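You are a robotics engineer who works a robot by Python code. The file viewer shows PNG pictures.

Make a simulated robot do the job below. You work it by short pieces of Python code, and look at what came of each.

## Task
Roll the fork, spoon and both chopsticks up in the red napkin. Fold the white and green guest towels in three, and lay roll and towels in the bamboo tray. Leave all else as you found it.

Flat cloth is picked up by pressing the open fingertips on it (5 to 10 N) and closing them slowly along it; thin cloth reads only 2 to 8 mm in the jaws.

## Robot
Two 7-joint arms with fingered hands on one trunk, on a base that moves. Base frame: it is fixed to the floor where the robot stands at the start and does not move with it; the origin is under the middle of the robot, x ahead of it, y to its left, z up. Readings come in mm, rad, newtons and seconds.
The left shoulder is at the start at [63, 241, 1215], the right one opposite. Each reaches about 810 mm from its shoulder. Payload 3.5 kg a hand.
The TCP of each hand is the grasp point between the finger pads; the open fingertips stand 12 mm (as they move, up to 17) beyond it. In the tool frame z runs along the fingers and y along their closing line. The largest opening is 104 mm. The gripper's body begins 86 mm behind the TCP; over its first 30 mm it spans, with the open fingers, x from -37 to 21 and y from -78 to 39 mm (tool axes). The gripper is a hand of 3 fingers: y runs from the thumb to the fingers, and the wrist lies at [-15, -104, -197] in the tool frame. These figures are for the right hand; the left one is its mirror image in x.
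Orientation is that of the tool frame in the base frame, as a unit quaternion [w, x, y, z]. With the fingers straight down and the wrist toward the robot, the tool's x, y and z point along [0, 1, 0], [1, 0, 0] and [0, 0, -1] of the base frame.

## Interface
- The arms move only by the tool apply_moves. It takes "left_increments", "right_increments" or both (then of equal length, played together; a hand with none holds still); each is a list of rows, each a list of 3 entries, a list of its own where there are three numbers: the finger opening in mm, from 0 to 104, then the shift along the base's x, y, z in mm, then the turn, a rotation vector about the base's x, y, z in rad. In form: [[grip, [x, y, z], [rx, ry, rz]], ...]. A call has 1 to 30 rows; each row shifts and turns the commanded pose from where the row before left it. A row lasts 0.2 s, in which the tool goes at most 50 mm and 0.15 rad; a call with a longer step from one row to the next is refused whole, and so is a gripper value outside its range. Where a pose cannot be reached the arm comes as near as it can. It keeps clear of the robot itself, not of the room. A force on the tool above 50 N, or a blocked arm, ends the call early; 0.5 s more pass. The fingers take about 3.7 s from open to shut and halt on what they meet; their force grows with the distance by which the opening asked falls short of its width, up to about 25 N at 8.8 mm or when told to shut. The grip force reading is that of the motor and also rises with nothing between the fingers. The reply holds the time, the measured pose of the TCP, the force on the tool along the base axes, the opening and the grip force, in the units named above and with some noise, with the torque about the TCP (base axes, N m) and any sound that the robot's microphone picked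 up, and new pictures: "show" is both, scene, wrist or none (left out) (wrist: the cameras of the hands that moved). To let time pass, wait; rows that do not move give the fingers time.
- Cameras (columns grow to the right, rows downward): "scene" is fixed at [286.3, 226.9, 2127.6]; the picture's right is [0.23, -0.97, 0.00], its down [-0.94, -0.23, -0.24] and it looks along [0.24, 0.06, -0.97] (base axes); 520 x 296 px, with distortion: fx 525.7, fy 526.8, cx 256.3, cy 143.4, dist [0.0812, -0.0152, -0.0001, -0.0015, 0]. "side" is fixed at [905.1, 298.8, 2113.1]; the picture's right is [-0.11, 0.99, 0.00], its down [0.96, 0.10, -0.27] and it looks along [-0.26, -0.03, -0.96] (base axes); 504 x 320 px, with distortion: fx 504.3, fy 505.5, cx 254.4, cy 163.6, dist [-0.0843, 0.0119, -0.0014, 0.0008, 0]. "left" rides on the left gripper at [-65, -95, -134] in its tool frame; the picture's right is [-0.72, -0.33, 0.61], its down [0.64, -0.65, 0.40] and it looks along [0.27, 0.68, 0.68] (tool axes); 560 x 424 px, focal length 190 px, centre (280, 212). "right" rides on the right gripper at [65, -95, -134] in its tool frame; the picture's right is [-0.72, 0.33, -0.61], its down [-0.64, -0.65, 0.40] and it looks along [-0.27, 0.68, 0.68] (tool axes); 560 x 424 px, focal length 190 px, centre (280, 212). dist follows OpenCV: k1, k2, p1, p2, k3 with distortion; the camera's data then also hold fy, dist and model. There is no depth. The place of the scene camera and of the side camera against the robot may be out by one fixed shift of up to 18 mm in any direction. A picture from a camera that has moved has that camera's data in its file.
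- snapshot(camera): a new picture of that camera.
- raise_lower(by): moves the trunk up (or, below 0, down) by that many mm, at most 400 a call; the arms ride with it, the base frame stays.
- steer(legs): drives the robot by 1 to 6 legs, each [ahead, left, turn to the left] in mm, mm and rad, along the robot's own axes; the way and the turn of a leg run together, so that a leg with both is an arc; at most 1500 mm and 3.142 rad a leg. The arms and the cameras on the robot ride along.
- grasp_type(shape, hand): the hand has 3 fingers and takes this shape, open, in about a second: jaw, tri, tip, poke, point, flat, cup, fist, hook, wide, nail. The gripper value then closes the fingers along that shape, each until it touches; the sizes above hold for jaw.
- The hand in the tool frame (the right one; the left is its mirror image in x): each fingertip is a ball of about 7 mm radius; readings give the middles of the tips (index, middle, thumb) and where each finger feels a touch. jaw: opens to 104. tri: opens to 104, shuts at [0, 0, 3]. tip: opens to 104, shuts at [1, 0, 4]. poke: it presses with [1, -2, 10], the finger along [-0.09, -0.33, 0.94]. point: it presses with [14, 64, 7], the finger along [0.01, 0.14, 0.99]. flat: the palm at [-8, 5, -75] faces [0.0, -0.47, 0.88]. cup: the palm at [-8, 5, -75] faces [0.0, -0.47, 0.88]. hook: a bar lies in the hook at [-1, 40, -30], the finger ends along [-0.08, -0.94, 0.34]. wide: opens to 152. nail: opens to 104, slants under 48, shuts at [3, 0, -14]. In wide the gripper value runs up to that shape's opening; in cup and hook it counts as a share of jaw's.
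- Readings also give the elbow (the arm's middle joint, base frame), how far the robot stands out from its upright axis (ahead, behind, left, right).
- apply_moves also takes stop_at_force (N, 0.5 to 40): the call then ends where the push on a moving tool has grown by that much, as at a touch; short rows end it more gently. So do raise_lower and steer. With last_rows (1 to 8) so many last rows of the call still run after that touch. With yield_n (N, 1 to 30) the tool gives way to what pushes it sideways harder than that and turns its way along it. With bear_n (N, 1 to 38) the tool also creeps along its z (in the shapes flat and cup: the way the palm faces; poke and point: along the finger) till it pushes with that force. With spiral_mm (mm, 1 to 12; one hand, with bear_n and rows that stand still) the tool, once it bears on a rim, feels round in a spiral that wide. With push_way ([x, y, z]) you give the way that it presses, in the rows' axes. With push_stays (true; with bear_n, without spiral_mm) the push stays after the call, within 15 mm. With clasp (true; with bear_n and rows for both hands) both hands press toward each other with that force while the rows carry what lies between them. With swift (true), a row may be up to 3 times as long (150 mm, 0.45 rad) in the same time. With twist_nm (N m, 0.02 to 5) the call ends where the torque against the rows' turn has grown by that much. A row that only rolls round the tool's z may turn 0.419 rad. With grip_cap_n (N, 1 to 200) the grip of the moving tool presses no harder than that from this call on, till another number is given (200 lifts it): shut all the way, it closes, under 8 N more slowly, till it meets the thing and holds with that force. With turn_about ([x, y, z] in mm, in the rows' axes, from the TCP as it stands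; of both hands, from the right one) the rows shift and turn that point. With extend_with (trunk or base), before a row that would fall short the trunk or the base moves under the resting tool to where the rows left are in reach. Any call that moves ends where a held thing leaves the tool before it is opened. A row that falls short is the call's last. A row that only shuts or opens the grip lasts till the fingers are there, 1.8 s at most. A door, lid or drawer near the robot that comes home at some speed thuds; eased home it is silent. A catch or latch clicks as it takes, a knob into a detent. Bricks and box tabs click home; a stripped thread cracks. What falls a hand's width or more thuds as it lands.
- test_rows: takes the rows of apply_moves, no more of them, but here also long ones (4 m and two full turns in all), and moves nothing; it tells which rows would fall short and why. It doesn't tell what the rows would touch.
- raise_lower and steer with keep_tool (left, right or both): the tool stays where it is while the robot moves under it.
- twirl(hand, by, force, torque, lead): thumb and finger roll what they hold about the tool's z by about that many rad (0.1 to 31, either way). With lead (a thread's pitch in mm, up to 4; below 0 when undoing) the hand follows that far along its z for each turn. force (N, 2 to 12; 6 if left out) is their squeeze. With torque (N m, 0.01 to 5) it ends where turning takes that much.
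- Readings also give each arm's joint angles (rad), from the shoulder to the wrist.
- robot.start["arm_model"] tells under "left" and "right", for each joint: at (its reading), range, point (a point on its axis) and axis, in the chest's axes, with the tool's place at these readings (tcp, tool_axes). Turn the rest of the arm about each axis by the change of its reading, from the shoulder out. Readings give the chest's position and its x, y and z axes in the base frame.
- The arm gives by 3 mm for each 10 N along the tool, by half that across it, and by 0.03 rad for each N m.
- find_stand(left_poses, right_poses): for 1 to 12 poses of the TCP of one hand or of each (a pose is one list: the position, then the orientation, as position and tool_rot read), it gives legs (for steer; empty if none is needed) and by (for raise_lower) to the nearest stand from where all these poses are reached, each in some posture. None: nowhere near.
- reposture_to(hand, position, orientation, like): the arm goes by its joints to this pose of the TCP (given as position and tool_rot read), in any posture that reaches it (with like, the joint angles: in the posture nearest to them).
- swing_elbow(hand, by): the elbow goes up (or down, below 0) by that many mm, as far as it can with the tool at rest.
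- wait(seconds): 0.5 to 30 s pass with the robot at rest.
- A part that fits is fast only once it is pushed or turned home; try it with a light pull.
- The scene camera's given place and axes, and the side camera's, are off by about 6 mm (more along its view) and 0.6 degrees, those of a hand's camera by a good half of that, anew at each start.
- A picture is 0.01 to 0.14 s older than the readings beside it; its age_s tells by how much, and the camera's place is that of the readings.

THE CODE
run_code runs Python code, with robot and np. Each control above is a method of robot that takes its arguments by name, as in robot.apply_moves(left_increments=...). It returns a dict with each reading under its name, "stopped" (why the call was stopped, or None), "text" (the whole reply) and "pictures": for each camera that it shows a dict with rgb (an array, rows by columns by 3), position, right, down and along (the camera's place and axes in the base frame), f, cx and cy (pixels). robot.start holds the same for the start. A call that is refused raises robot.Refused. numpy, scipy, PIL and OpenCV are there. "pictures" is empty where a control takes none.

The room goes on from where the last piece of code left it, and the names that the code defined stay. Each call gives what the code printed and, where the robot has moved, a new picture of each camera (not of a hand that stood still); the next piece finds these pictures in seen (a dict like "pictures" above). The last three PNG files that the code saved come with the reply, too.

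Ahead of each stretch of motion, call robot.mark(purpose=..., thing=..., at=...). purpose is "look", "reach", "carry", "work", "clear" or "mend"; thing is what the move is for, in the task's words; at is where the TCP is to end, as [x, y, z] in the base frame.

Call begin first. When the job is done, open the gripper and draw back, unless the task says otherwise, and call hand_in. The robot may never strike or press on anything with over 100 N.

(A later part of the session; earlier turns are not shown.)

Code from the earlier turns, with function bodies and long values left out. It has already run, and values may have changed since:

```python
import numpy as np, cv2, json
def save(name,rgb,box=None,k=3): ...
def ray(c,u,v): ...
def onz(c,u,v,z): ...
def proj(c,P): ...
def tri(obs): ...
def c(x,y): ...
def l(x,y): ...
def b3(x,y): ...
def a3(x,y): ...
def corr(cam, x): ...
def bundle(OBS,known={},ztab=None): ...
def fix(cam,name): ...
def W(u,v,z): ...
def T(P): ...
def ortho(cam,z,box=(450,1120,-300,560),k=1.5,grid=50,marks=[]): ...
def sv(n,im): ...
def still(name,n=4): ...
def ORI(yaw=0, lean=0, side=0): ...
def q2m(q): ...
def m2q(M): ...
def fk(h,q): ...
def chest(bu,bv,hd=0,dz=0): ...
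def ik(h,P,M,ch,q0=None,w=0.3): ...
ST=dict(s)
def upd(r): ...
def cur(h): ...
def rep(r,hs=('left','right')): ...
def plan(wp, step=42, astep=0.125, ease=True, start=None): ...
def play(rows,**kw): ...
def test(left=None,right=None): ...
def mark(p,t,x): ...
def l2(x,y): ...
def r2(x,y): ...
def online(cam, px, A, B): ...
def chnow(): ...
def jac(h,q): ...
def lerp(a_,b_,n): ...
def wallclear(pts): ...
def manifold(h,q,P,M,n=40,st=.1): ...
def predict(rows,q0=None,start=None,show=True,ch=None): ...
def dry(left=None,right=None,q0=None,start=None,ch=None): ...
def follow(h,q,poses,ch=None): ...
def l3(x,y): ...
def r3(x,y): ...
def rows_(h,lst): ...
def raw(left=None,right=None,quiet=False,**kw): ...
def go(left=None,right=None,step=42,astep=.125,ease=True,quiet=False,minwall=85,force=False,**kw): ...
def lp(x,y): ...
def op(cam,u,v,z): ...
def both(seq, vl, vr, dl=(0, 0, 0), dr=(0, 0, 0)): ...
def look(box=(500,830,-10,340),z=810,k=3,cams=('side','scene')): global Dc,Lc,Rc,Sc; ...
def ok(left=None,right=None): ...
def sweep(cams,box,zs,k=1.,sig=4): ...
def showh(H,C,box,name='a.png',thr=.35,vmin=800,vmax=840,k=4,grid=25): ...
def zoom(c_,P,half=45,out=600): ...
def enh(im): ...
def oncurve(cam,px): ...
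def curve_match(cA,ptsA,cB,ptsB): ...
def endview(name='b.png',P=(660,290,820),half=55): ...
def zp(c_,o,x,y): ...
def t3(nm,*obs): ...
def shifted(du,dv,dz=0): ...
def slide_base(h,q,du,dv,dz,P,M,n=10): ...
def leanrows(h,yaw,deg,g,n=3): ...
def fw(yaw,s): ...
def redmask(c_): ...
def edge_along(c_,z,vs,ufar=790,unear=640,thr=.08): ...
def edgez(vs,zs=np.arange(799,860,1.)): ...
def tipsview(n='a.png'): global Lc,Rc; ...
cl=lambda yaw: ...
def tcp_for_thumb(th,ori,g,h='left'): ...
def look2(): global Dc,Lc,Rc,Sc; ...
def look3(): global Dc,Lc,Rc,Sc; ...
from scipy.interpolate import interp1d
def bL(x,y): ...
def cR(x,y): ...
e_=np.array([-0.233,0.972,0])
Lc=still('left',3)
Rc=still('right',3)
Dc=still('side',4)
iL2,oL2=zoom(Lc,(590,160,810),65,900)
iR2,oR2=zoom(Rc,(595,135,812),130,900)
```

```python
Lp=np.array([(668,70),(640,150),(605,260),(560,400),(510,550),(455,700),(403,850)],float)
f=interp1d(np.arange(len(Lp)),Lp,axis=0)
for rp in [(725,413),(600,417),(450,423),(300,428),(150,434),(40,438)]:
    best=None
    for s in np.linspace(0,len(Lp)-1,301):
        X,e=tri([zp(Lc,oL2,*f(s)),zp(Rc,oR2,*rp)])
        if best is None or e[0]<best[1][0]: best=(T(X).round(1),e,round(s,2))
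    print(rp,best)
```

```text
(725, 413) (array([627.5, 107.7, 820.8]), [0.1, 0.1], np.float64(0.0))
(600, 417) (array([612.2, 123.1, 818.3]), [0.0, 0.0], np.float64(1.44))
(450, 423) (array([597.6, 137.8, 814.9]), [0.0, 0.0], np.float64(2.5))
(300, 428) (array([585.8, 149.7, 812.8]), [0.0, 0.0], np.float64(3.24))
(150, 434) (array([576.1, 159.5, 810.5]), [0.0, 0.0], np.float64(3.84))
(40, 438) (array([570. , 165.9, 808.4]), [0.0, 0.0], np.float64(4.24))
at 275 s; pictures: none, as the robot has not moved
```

```python
oR_=(15,0,-4)
p1=tcp_for_thumb((567,145,813),oR_,62);print(p1)
c=T(ST['right_position'])
mark('mend','spoon and chopsticks',p1)
Rw=[(c+np.array([1,-6,8]),(0,0,-4),18),(c+np.array([-4,0,32]),(3,0,-4),30),((615,110,858),(10,0,-4),50),(p1+np.array([0,0,26]),oR_,62)]
Lw=[((588,280,878),(8,4,-8),16),((596,300,882),(6,4,-10),20),((612,325,886),(4,4,-12),24),((625,335,886),(4,4,-12),26)]
r=go(right=Rw,left=Lw,step=22)
Lc=still('left',2);Rc=still('right',2)
sv('a.png',np.hstack([enh(zoom(Lc,(600,160,810),80,900)[0]),enh(zoom(Rc,(605,150,812),100,900)[0])]))
```

```text
[604.62 155.3  815.99]
  pred left wall 546 err 0.3 minelbz 1137 minwrz 1078 lim j3 0.27 elb [ 501.  645. 1180.] q [ 1.13  0.83 -1.87  2.21  0.23 -1.19  1.91]
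  pred right wall 108 err 0.3 minelbz 1022 minwrz 1022 lim j3 0.42 elb [ 399. -132. 1022.] q [ 0.35  0.4  -1.16  2.   -0.14 -1.4   0.94]
t 277.1 stopped None
  left [625.2 335.  886. ] ypr [  4.2   4.2 -11.8] F [-0.1  2.4  0.9] gap 26.0 gf 0.0 elb [ 502.  644. 1180.] tips [[-6.1, 20.4, 4.2], [10.8, 19.5, 4.1], [0.4, -21.2, 2.6]]
  right [604.8 155.5 841.9] ypr [15.   0.  -4.2] F [-0.5 -0.2  0.7] gap 59.3 gf 0.1 elb [ 399. -130. 1022.] tips [[6.8, 38.0, 4.0], [-10.6, 38.1, 3.6], [0.0, -38.3, 3.4]]
  | left joints allow a turn about the tool's z of: [6.109, -1.571]
  | right joints allow a turn about the tool's z of: [1.047, -4.363]
  | stops so far: 1
at 277 s; pictures: scene, right, left, side, a.png
```

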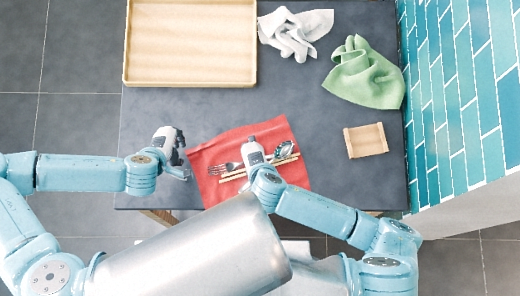

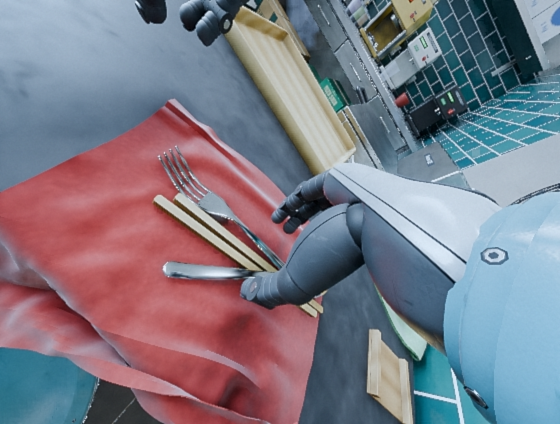

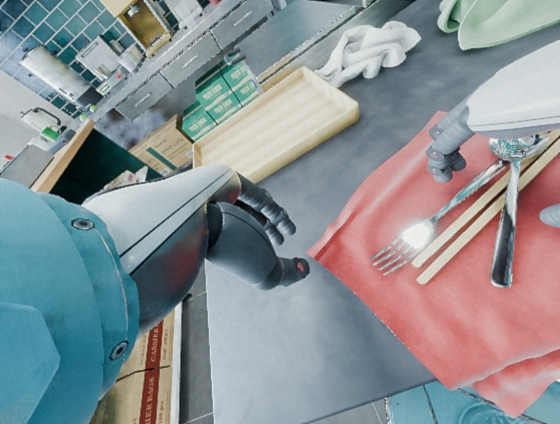

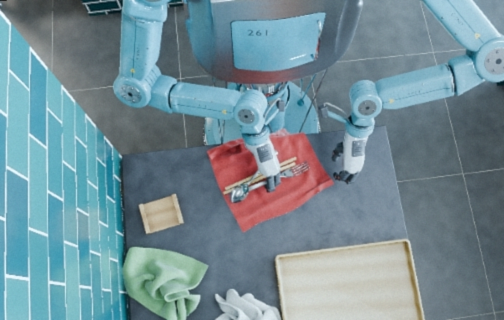

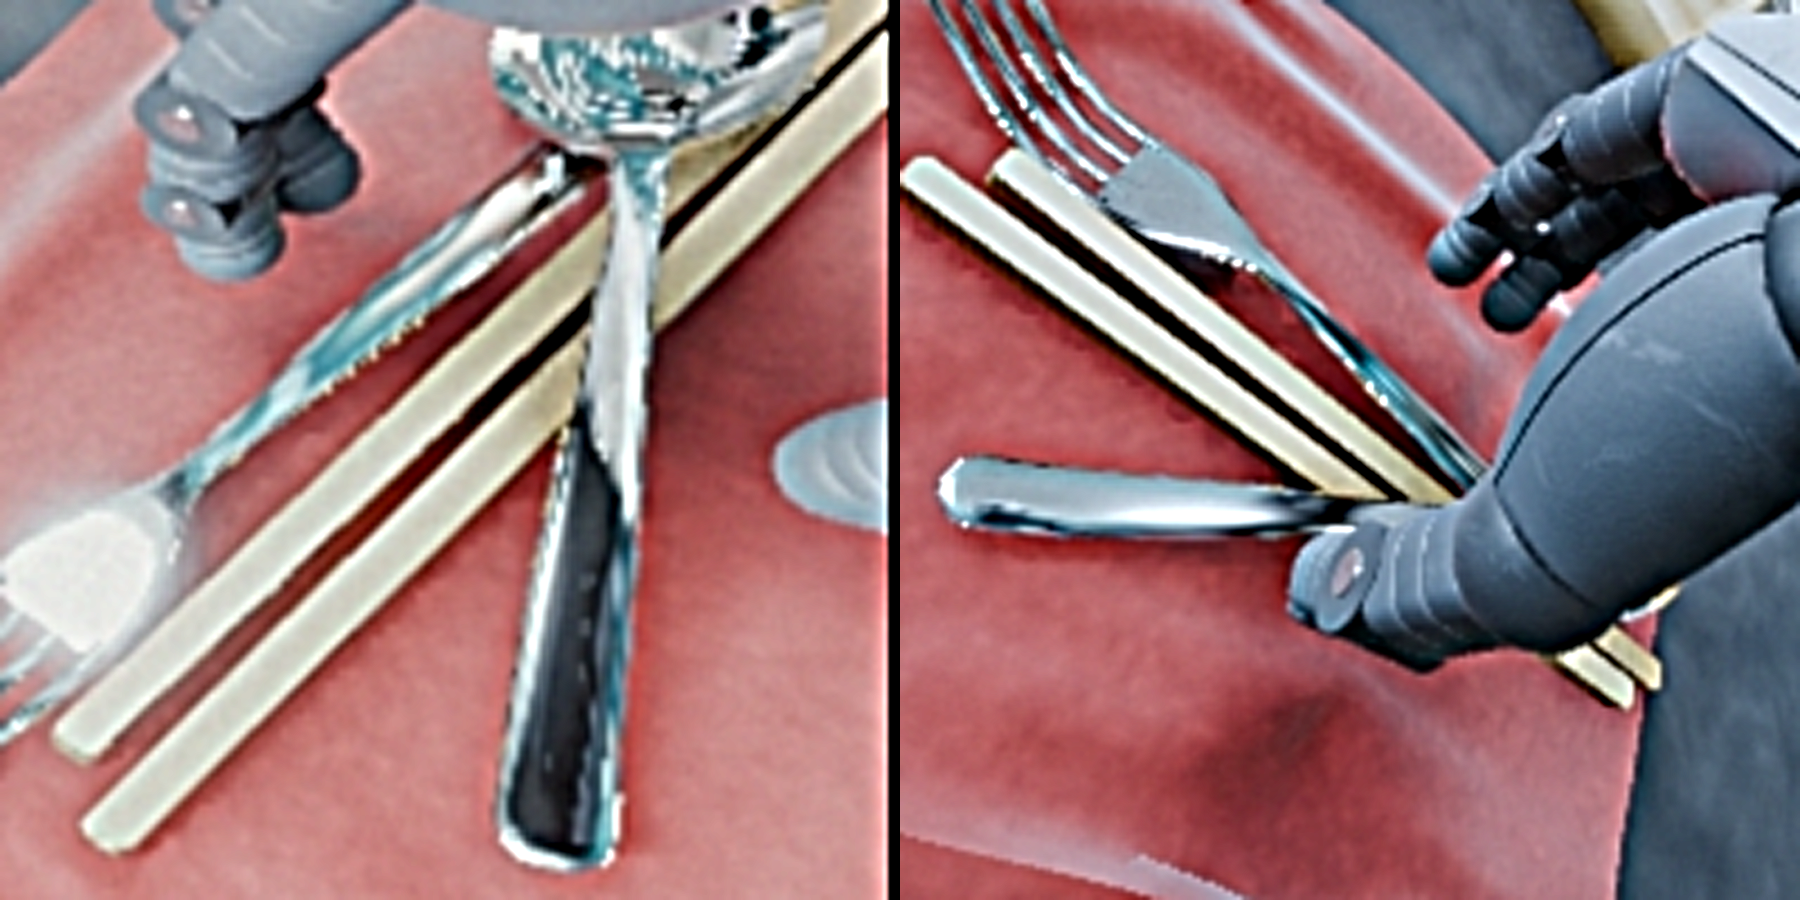

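```python
r=go(right=[(p1,oR_,62)],stop_at_force=4,quiet=True)
n_=np.array([0.966,0.259,0])
rows=[(62-4*(i+1),tuple(1.9*n_+np.array([0,0,0.2]))) for i in range(6)]
r=raw(right=rows,grip_cap_n=4)
Lc=still('left',2);Rc=still('right',2)
sv('a.png',np.hstack([enh(zoom(Lc,(600,160,810),80,900)[0]),enh(zoom(Rc,(605,160,812),110,900)[0])]))
```

```text
t 280.4 stopped None
  right [616.  158.3 817.5] ypr [15.  -0.1 -3.7] F [-0.9 -0.2  1. ] gap 38.4 gf 0.1 elb [ 398. -125. 1020.] tips [[6.0, 25.0, 4.3], [-11.1, 26.7, 4.2], [0.7, -26.6, 3.6]]
  | right joints allow a turn about the tool's z of: [1.047, -4.189]
  | stops so far: 1
at 281 s; pictures: scene, right, side, a.png
```

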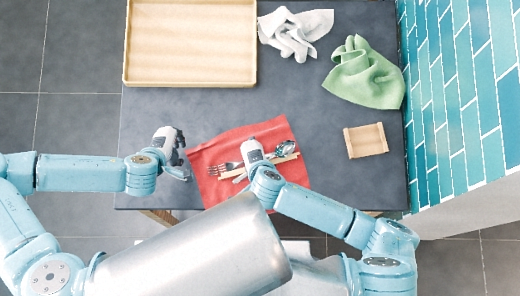

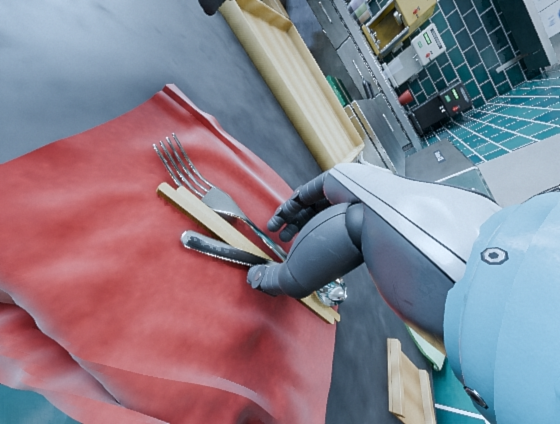

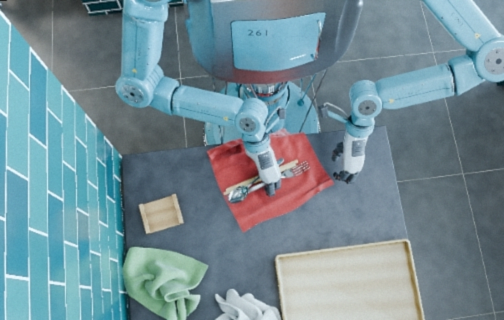

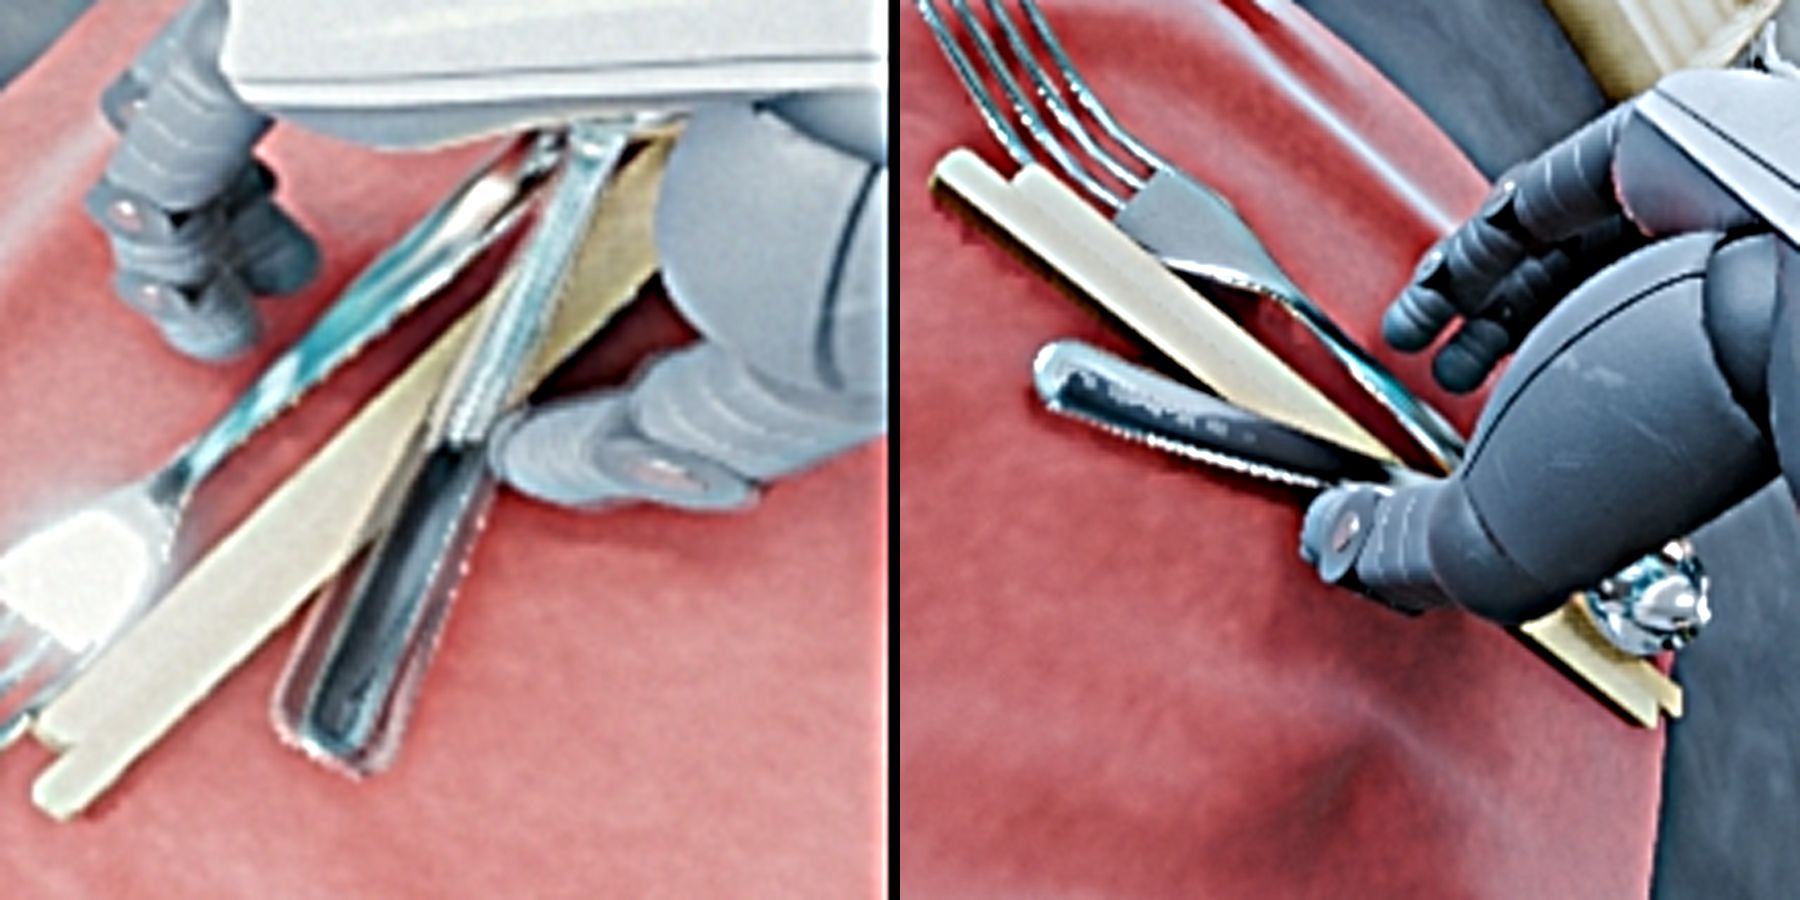

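```python
e2=np.array([-0.259,0.966,0])
gs=[42,46,50,50,50,50,50,50];dn=[2,2,2,.3,.3,.3,.3,.3]
rows=[(gs[i],tuple(6*e2+dn[i]*n_)) for i in range(8)]
r=raw(right=rows)
Lc=still('left',2);Rc=still('right',2);Dc=still('side',3)
sv('a.png',np.hstack([enh(zoom(Lc,(600,160,810),90,900)[0]),enh(zoom(Rc,(605,190,812),110,900)[0])]))
sv('b.png',enh(ortho(Dc,812,(500,780,0,340),3,25)))
```

```text
t 282.9 stopped None
  right [610.2 206.9 817.5] ypr [15.  -0.1 -3.7] F [-0.3  0.2  0.5] gap 49.2 gf 0.1 elb [ 405.  -82. 1012.] tips [[6.1, 32.2, 4.0], [-12.0, 32.7, 4.1], [-0.6, -33.2, 3.9]]
  | right joints allow a turn about the tool's z of: [0.698, -3.665]
  | stops so far: 1
at 283 s; pictures: scene, right, side, a.png, b.png
```

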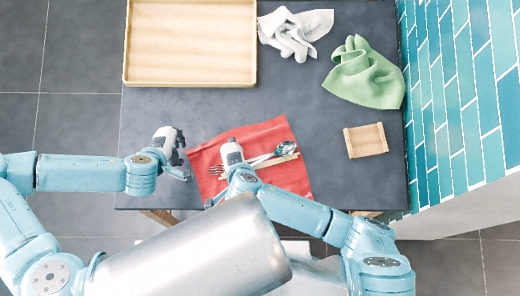

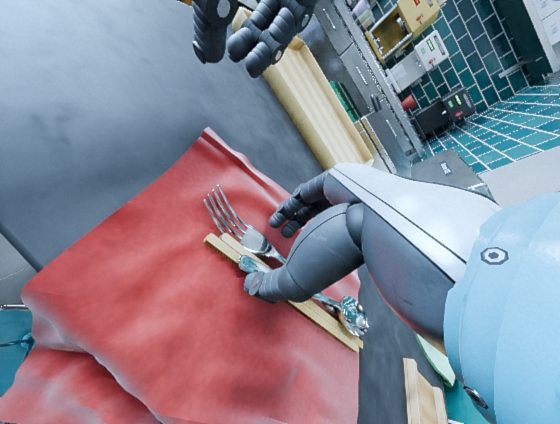

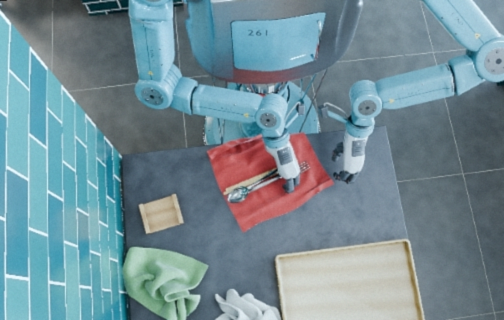

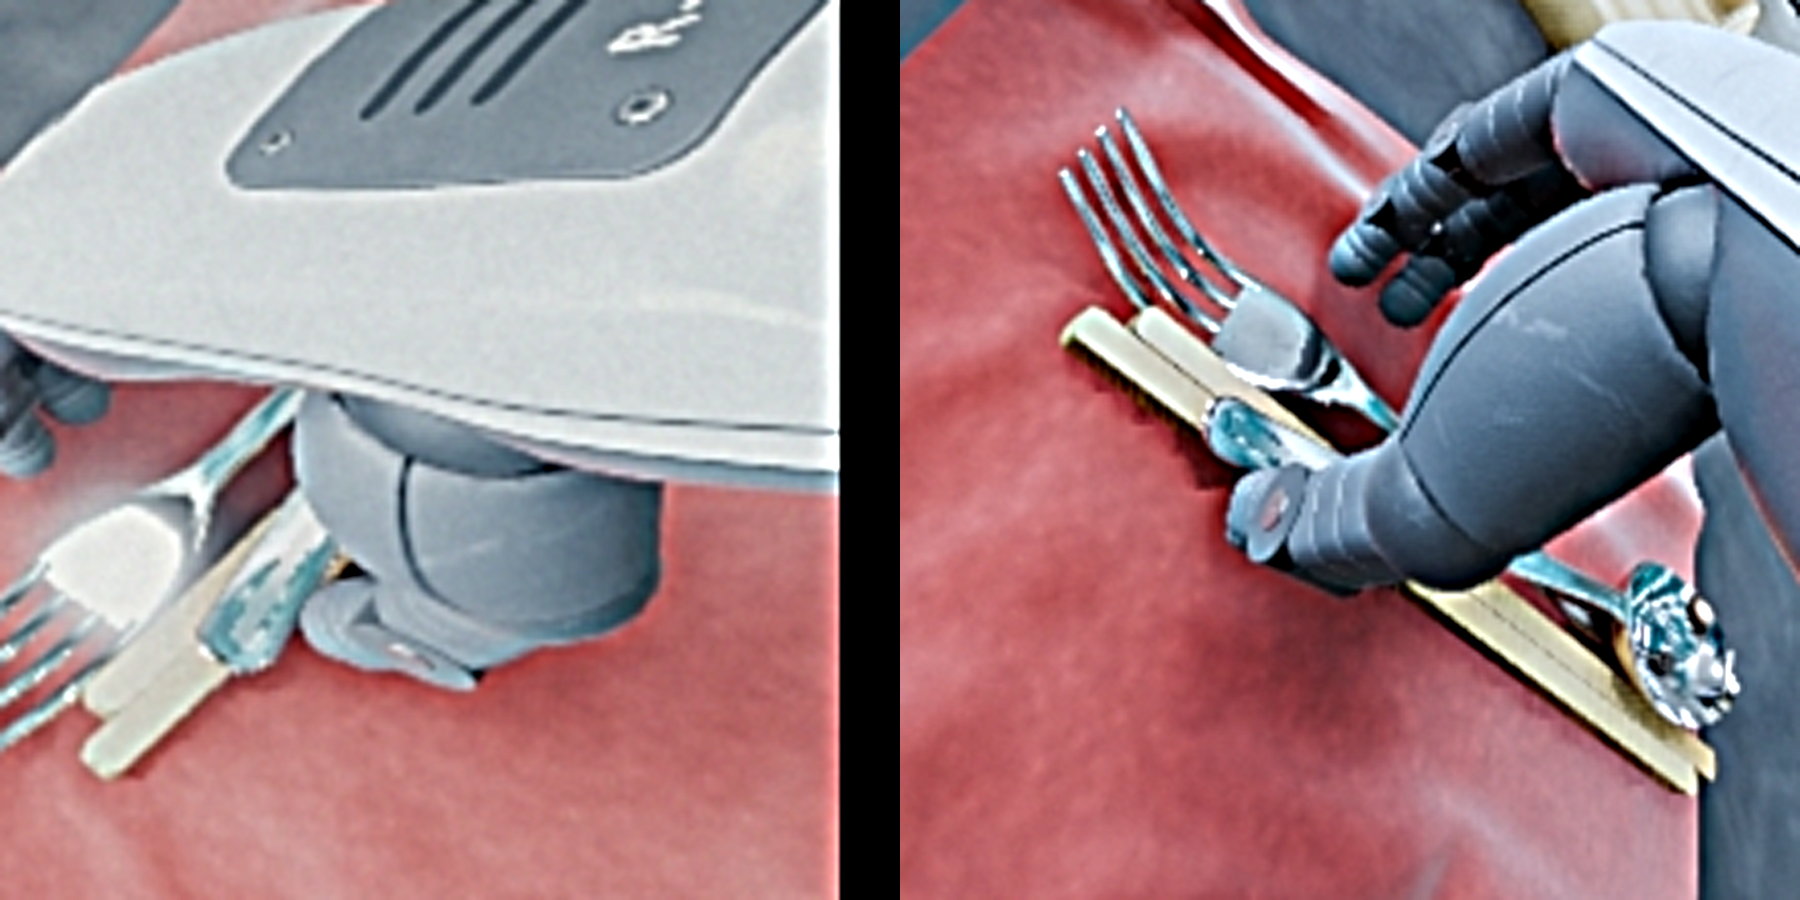

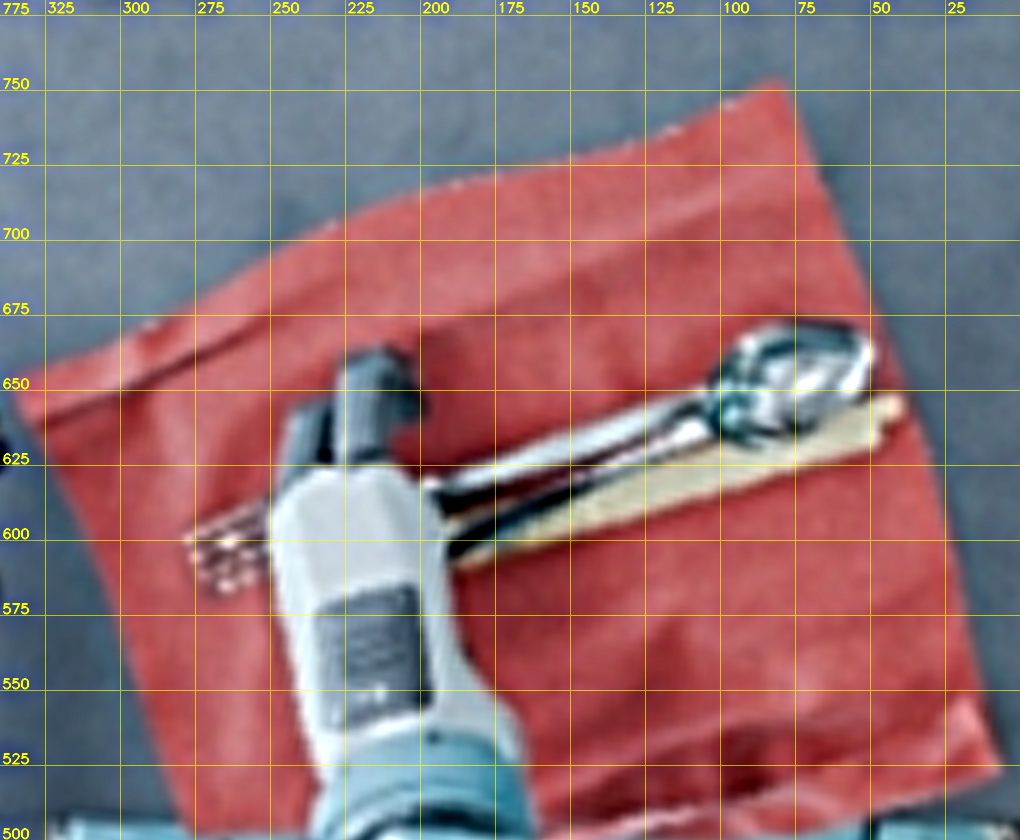

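```python
Rc=still('right',3)
sv('a.png',enh(ortho(Rc,812,(540,720,20,300),5,25)))
oR_=(0,0,-4);e_=np.array([-0.267,0.964,0]);seam=np.array([638.5,44,813.5])
p1=tcp_for_thumb(seam-20*e_,oR_,12.4);p2=tcp_for_thumb(seam+27*e_,oR_,12.4);print(p1,p2)
c=T(ST['right_position'])
for oL_ in [(5,0,-14),(0,8,-14),(-10,10,-10)]:
    pf=np.array([576.8,207.8,815.]);pl=T(W(*pf)-ORI(*oL_)@np.array([2.5,20.5,4]))
    Rw=[(c+np.array([-2,-2,30]),(13,0,-4),42),((635,110,860),(6,0,-4),24),(p1+np.array([0,4,30]),oR_,12),(p1,oR_,12)]
    Lw=[((620,332,886),(4,4,-12),26),((590,290,880),oL_,26),(pl+np.array([-4,10,35]),oL_,26),(pl,oL_,26)]
    rows=plan(dict(right=Rw,left=Lw),30,.125,True);print(oL_,pl);pr=predict(rows,show=True);print(robot.test_rows(**rows)['text'][:200])
```

```text
[658.04  24.93 816.49] [645.49  70.24 816.49]
(5, 0, -14) [556.51 204.56 819.49]
  pred right wall 107 err 0.2 minelbz 1012 minwrz 1014 lim j3 0.47 elb [ 381. -194. 1046.] q [ 0.28  0.61 -0.93  1.93 -0.05 -1.24  1.04]
  pred left wall 498 err 0.2 minelbz 1079 minwrz 1007 lim j3 0.26 elb [ 505.  522. 1079.] q [ 0.84  0.36 -1.92  1.97 -0.07 -1.47  2.12]
every row is in reach
left fingertips at the last pose, as now bent (base frame): [[516.0, 327.0, 817.0], [510.0, 342.0, 813.0], [475.0, 320.0, 817.0]]
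right fingertips at the last pose, as now bent (
(0, 8, -14) [557.12 206.34 822.3 ]
  pred right wall 107 err 0.3 minelbz 1012 minwrz 1014 lim j3 0.47 elb [ 381. -194. 1046.] q [ 0.28  0.61 -0.93  1.93 -0.05 -1.24  1.04]
  pred left wall 507 err 0.3 minelbz 1101 minwrz 1023 lim j3 0.29 elb [ 521.  534. 1101.] q [ 0.93  0.4  -1.9   1.99  0.14 -1.32  2.03]
every row is in reach
left fingertips at the last pose, as now bent (base frame): [[515.0, 327.0, 817.0], [511.0, 343.0, 813.0], [474.0, 323.0, 822.0]]
right fingertips at the last pose, as now bent (
(-10, 10, -10) [557.36 209.43 822.87]
  pred right wall 107 err 0.3 minelbz 1012 minwrz 1014 lim j3 0.47 elb [ 381. -194. 1046.] q [ 0.28  0.61 -0.93  1.93 -0.05 -1.24  1.04]
  pred left wall 508 err 0.2 minelbz 1118 minwrz 1030 lim j3 0.29 elb [ 537.  533. 1118.] q [ 1.01  0.4  -1.93  1.97  0.26 -1.24  1.84]
every row is in reach
left fingertips at the last pose, as now bent (base frame): [[514.0, 326.0, 817.0], [512.0, 343.0, 814.0], [473.0, 330.0, 824.0]]
right fingertips at the last pose, as now bent (
at 283 s; pictures: scene, side, a.png
```

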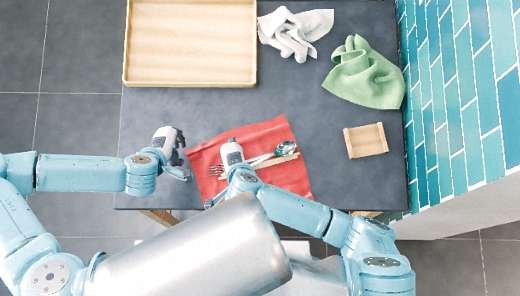

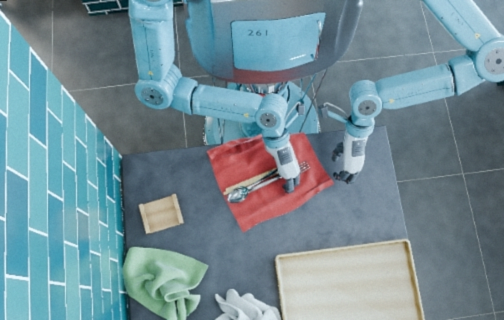

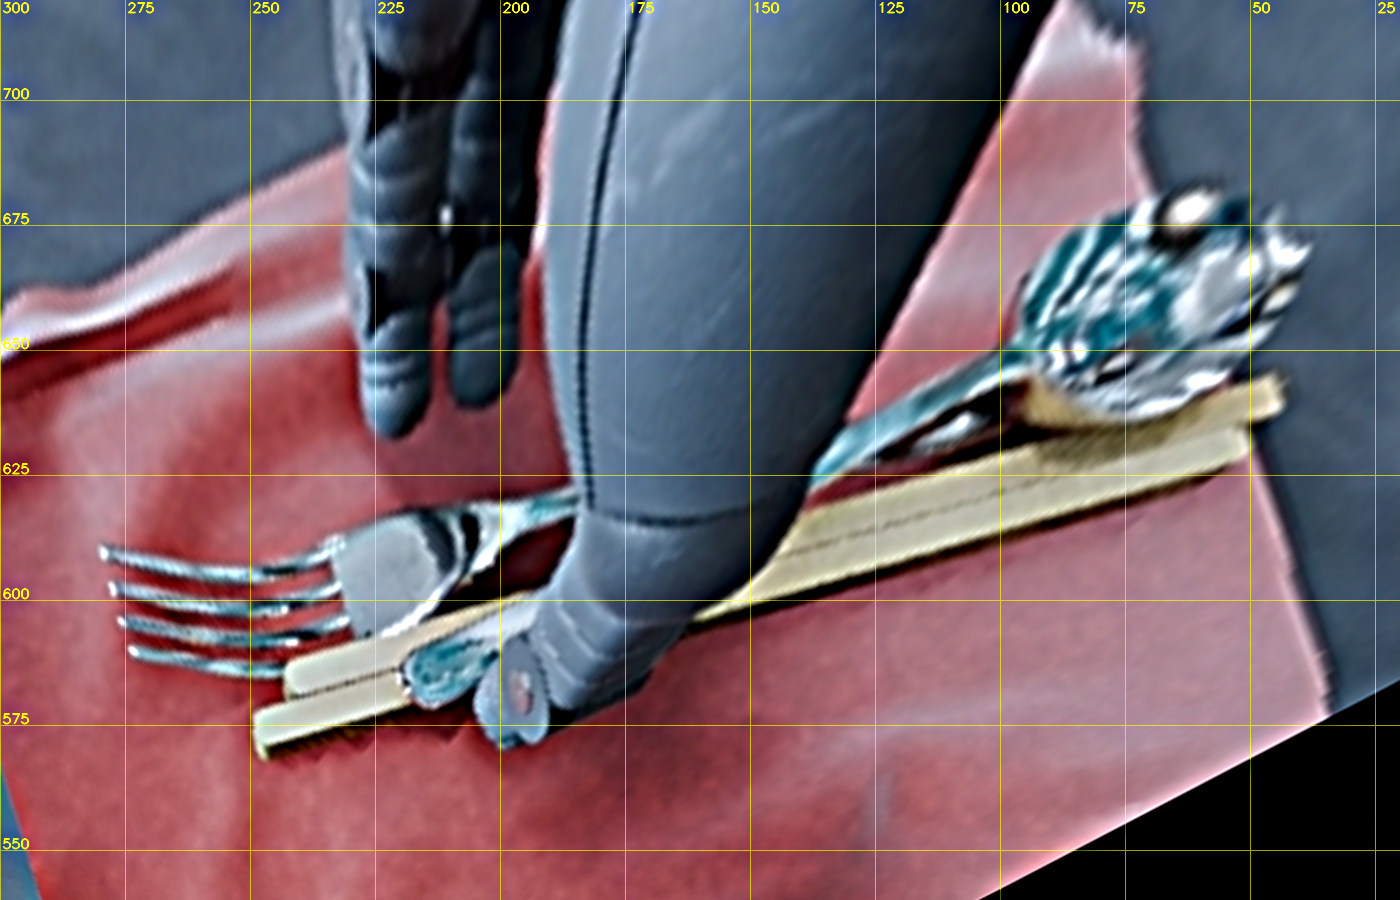

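```python
oL_=(4,6,-14);seam=np.array([635.8,49.5,813.5])
p1=tcp_for_thumb(seam-19*e_,oR_,12.4);p2=tcp_for_thumb(seam+25*e_,oR_,12.4)
pf=np.array([570.5,207,815.3]);pl=T(W(*pf)-ORI(*oL_)@np.array([2.5,20.5,4]))
Rw=[(c+np.array([-3,-2,30]),(13,0,-4),42),((635,110,860),(6,0,-4),24),(p1+np.array([0,4,30]),oR_,12),(p1+np.array([0,0,12]),oR_,12)]
Lw=[((620,332,886),(4,4,-12),26),((590,290,880),oL_,26),(pl+np.array([-4,10,35]),oL_,26),(pl+np.array([-2,0,14]),oL_,26)]
mark('mend','spoon and chopsticks',p2)
r=go(right=Rw,left=Lw,step=26,quiet=True)
r=go(right=[(p1,oR_,12)],left=[(pl,oL_,26)],stop_at_force=4,quiet=True)
r=go(right=[(seam*0+tcp_for_thumb(seam+8*e_,oR_,12.4),oR_,12)],stop_at_force=5,ease=False)
Lc=still('left',2);Rc=still('right',2)
sv('a.png',enh(ortho(Lc,808,(530,730,20,320),4.5,25)))
sv('b.png',enh(zoom(Rc,(635,80,812),90,900)[0]))
```

```text
pred right wall 125 err 0.0 minelbz 1034 minwrz 1014 lim j3 0.59 elb [ 383. -173. 1034.] q [ 0.29  0.53 -0.98  1.92 -0.11 -1.31  1.06]
t 289.0 stopped None
  right [647.9  57.3 816.9] ypr [ 0.   0.1 -4. ] F [ 0.1 -0.6  0.3] gap 10.6 gf 0.1 elb [ 383. -173. 1034.] tips [[6.1, 12.7, 4.7], [-10.7, 13.4, 4.3], [0.0, -13.6, 1.9]]
  | right joints allow a turn about the tool's z of: [1.396, -4.189]
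  | stops so far: 1
at 289 s; pictures: scene, right, left, side, a.png, b.png
```

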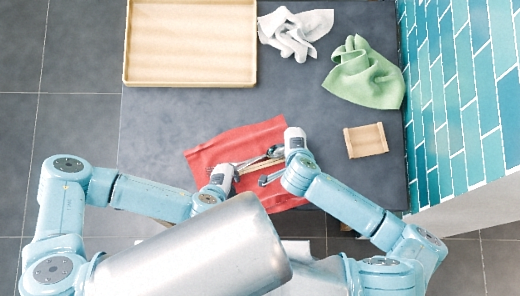

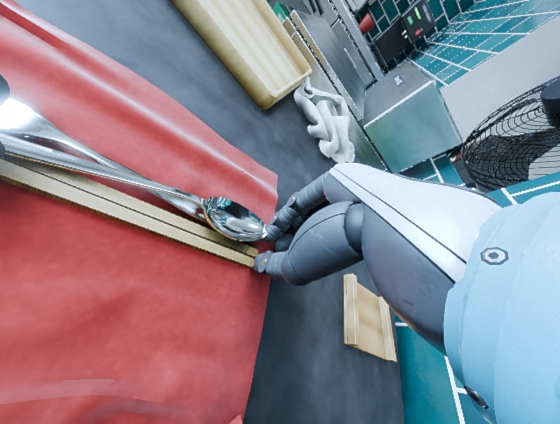

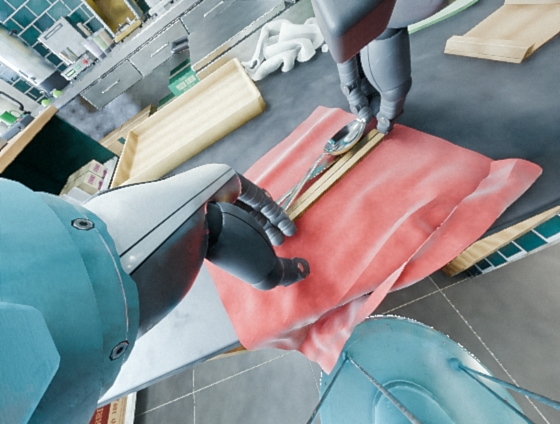

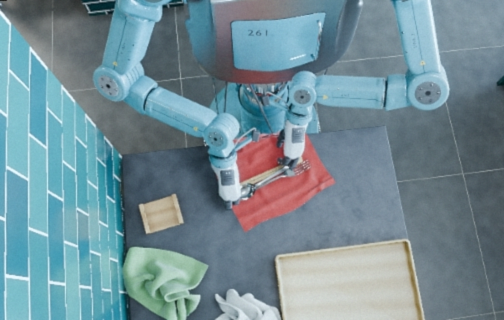

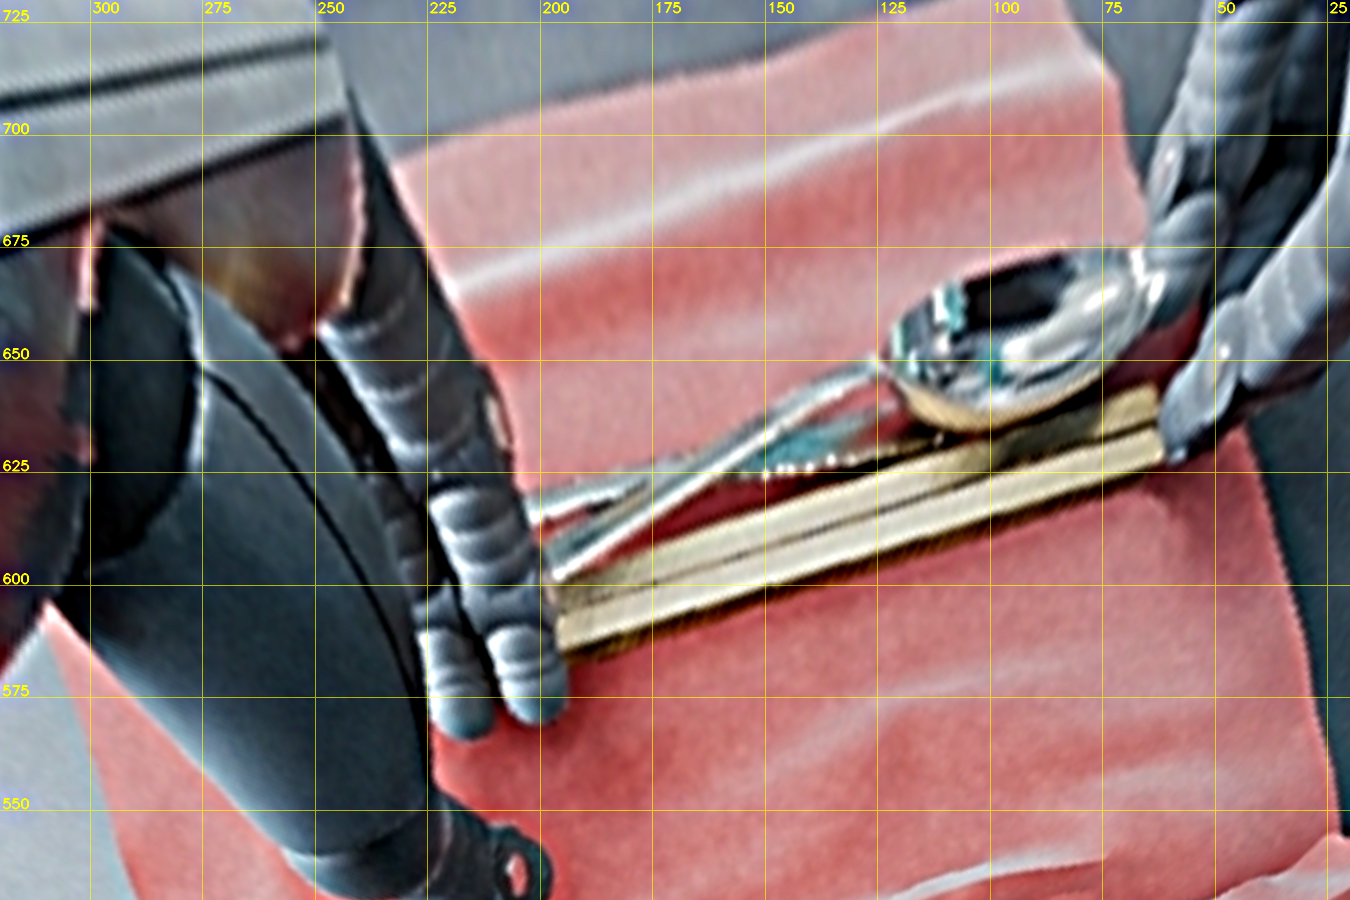

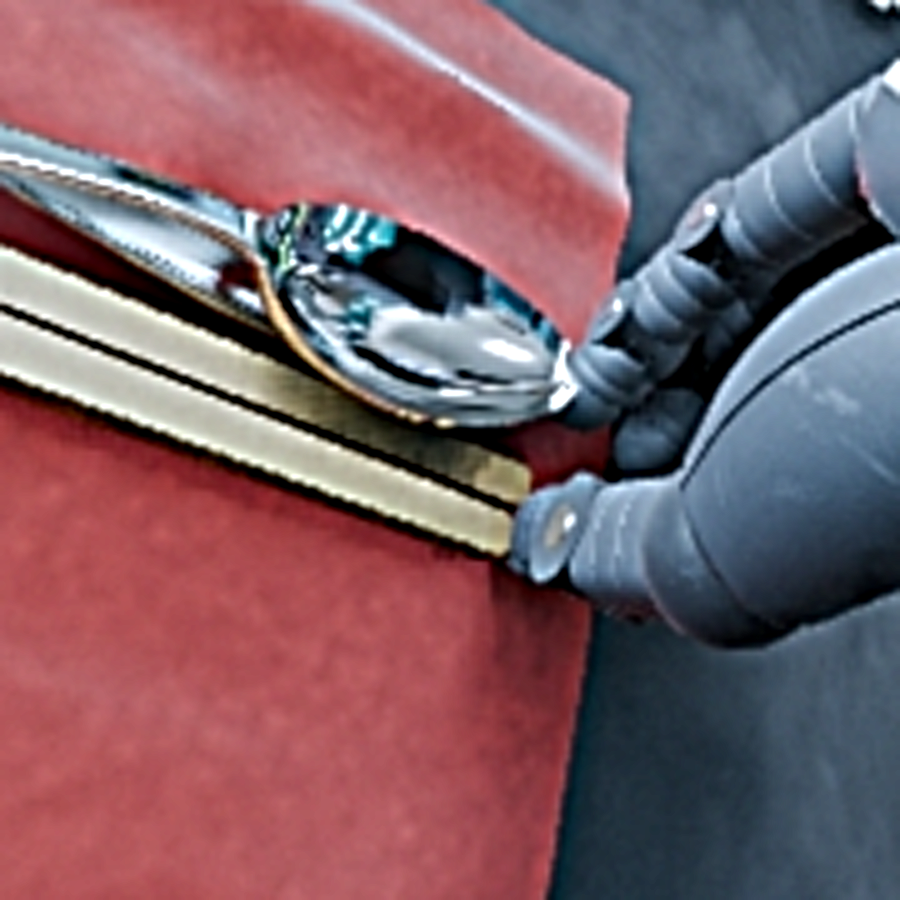

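```python
r=raw(right=[(12,tuple(5*e_+0.35*n_))]*3,stop_at_force=5)
Lc=still('left',2);Rc=still('right',2);Dc=still('side',4)
sv('a.png',np.hstack([enh(ortho(Lc,808,(520,770,20,350),2.8,25)),enh(ortho(Dc,808,(520,770,20,350),2.8,25))]))
sv('b.png',enh(zoom(Rc,(635,90,812),90,900)[0]))
```

```text
t 290.2 stopped None
  right [645.1  72.  817.1] ypr [ 0.  -0.  -4.1] F [-0.3 -0.2  0.6] gap 10.6 gf 0.0 elb [ 383. -160. 1029.] tips [[6.1, 12.7, 4.7], [-10.7, 13.4, 4.3], [0.0, -13.6, 1.9]]
  | right joints allow a turn about the tool's z of: [1.396, -4.189]
  | stops so far: 1
at 291 s; pictures: scene, right, side, a.png, b.png
```

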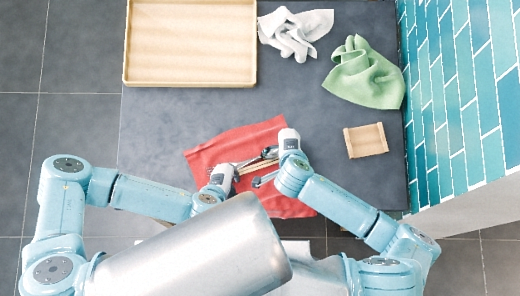

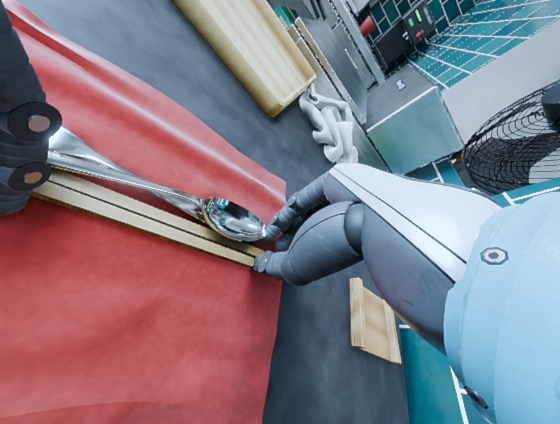

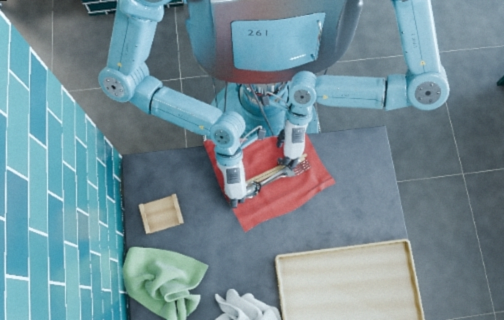

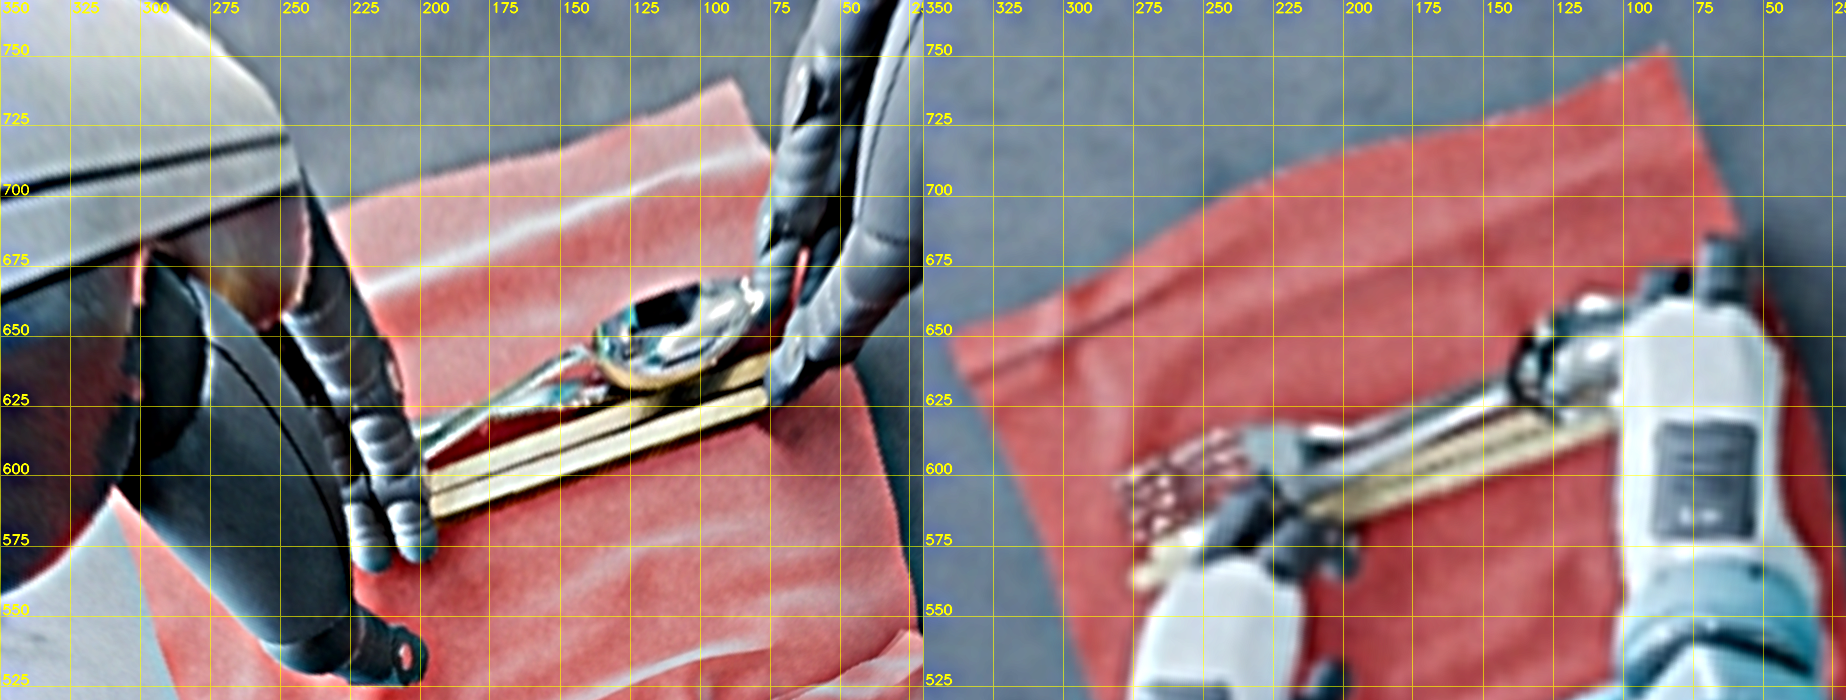

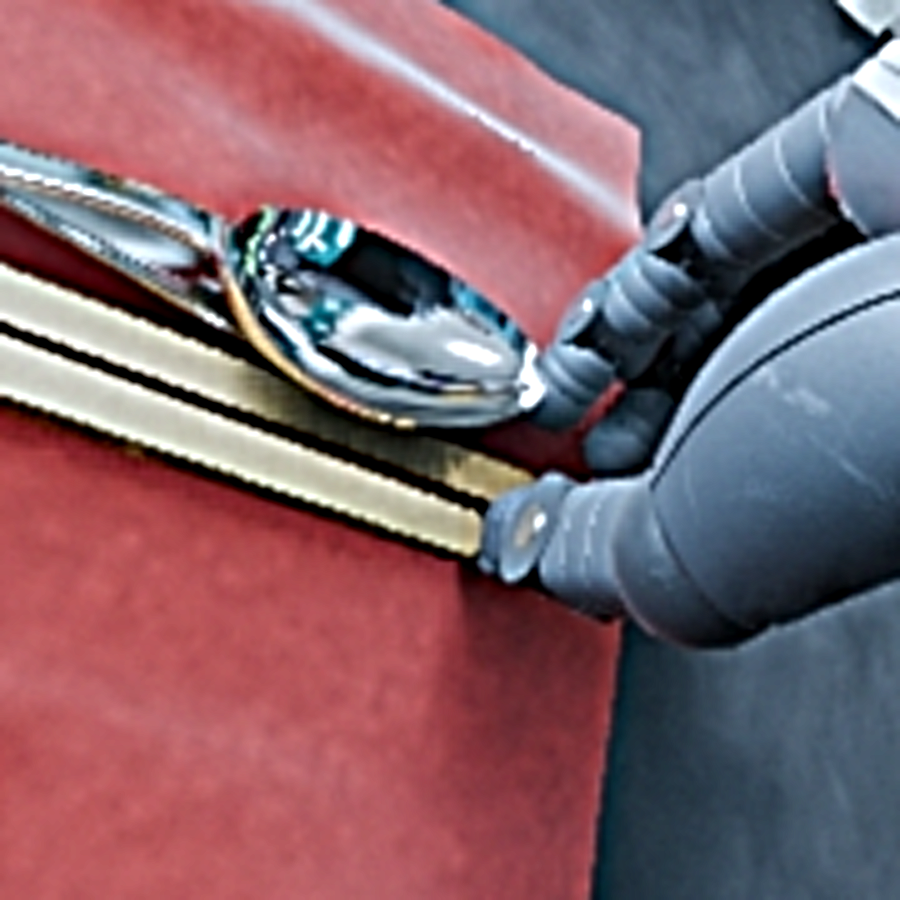

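```python
cl=T(ST['left_position']);cr=T(ST['right_position'])
mark('reach','red napkin',(640,305,862))
Lw=[(cl+np.array([-3,0,14]),(4,6,-14),26),(cl+np.array([0,15,45]),(6,5,-12),26),((628,300,866),(18,2,-5),30)]
Rw=[(cr+np.array([1,-5,12]),(0,0,-4),12),(cr+np.array([10,-2,40]),(4,0,-4),20),((706,108,862),(16,0,-3),34)]
r=go(left=Lw,right=Rw,step=26)
Lc=still('left',3);Rc=still('right',3);Dc=still('side',4);Sc=still('scene',4)
sv('a.png',np.hstack([enh(ortho(c_,805,(480,780,-10,360),2.4,25)) for c_ in (Dc,Sc)]))
sv('b.png',np.hstack([enh(zoom(Lc,(650,290,808),70,900)[0]),enh(zoom(Rc,(715,110,808),70,900)[0])]))
sv('c.png',np.hstack([enh(zoom(Rc,(650,290,808),70,900)[0]),enh(zoom(Lc,(715,110,808),45,900)[0])]))
```

```text
pred left wall 500 err 0.3 minelbz 1091 minwrz 1033 lim j3 0.36 elb [ 525.  573. 1130.] q [ 1.    0.54 -1.77  2.07  0.24 -1.59  2.04]
  pred right wall 97 err 0.3 minelbz 1032 minwrz 1026 lim j3 0.50 elb [ 443. -152. 1049.] q [ 0.51  0.46 -0.99  1.84  0.15 -1.24  0.76]
t 293.7 stopped None
  left [627.5 299.3 866.7] ypr [17.7  2.3 -5.4] F [0.8 1.3 0.6] gap 29.4 gf 0.0 elb [ 526.  574. 1132.] tips [[-5.9, 22.4, 3.5], [10.7, 21.8, 3.7], [-0.2, -22.7, 2.9]]
  right [705.6 108.6 861.6] ypr [15.9 -0.1 -3. ] F [-0.5  0.   0.1] gap 30.2 gf 0.1 elb [ 443. -152. 1049.] tips [[5.9, 23.8, 4.6], [-11.8, 24.9, 4.7], [0.2, -25.3, 3.2]]
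  | left joints allow a turn about the tool's z of: [6.283, -1.222]
  | right joints allow a turn about the tool's z of: [1.571, -3.491]
  | stops so far: 1
at 294 s; pictures: scene, right, left, side, a.png, b.png, c.png
```

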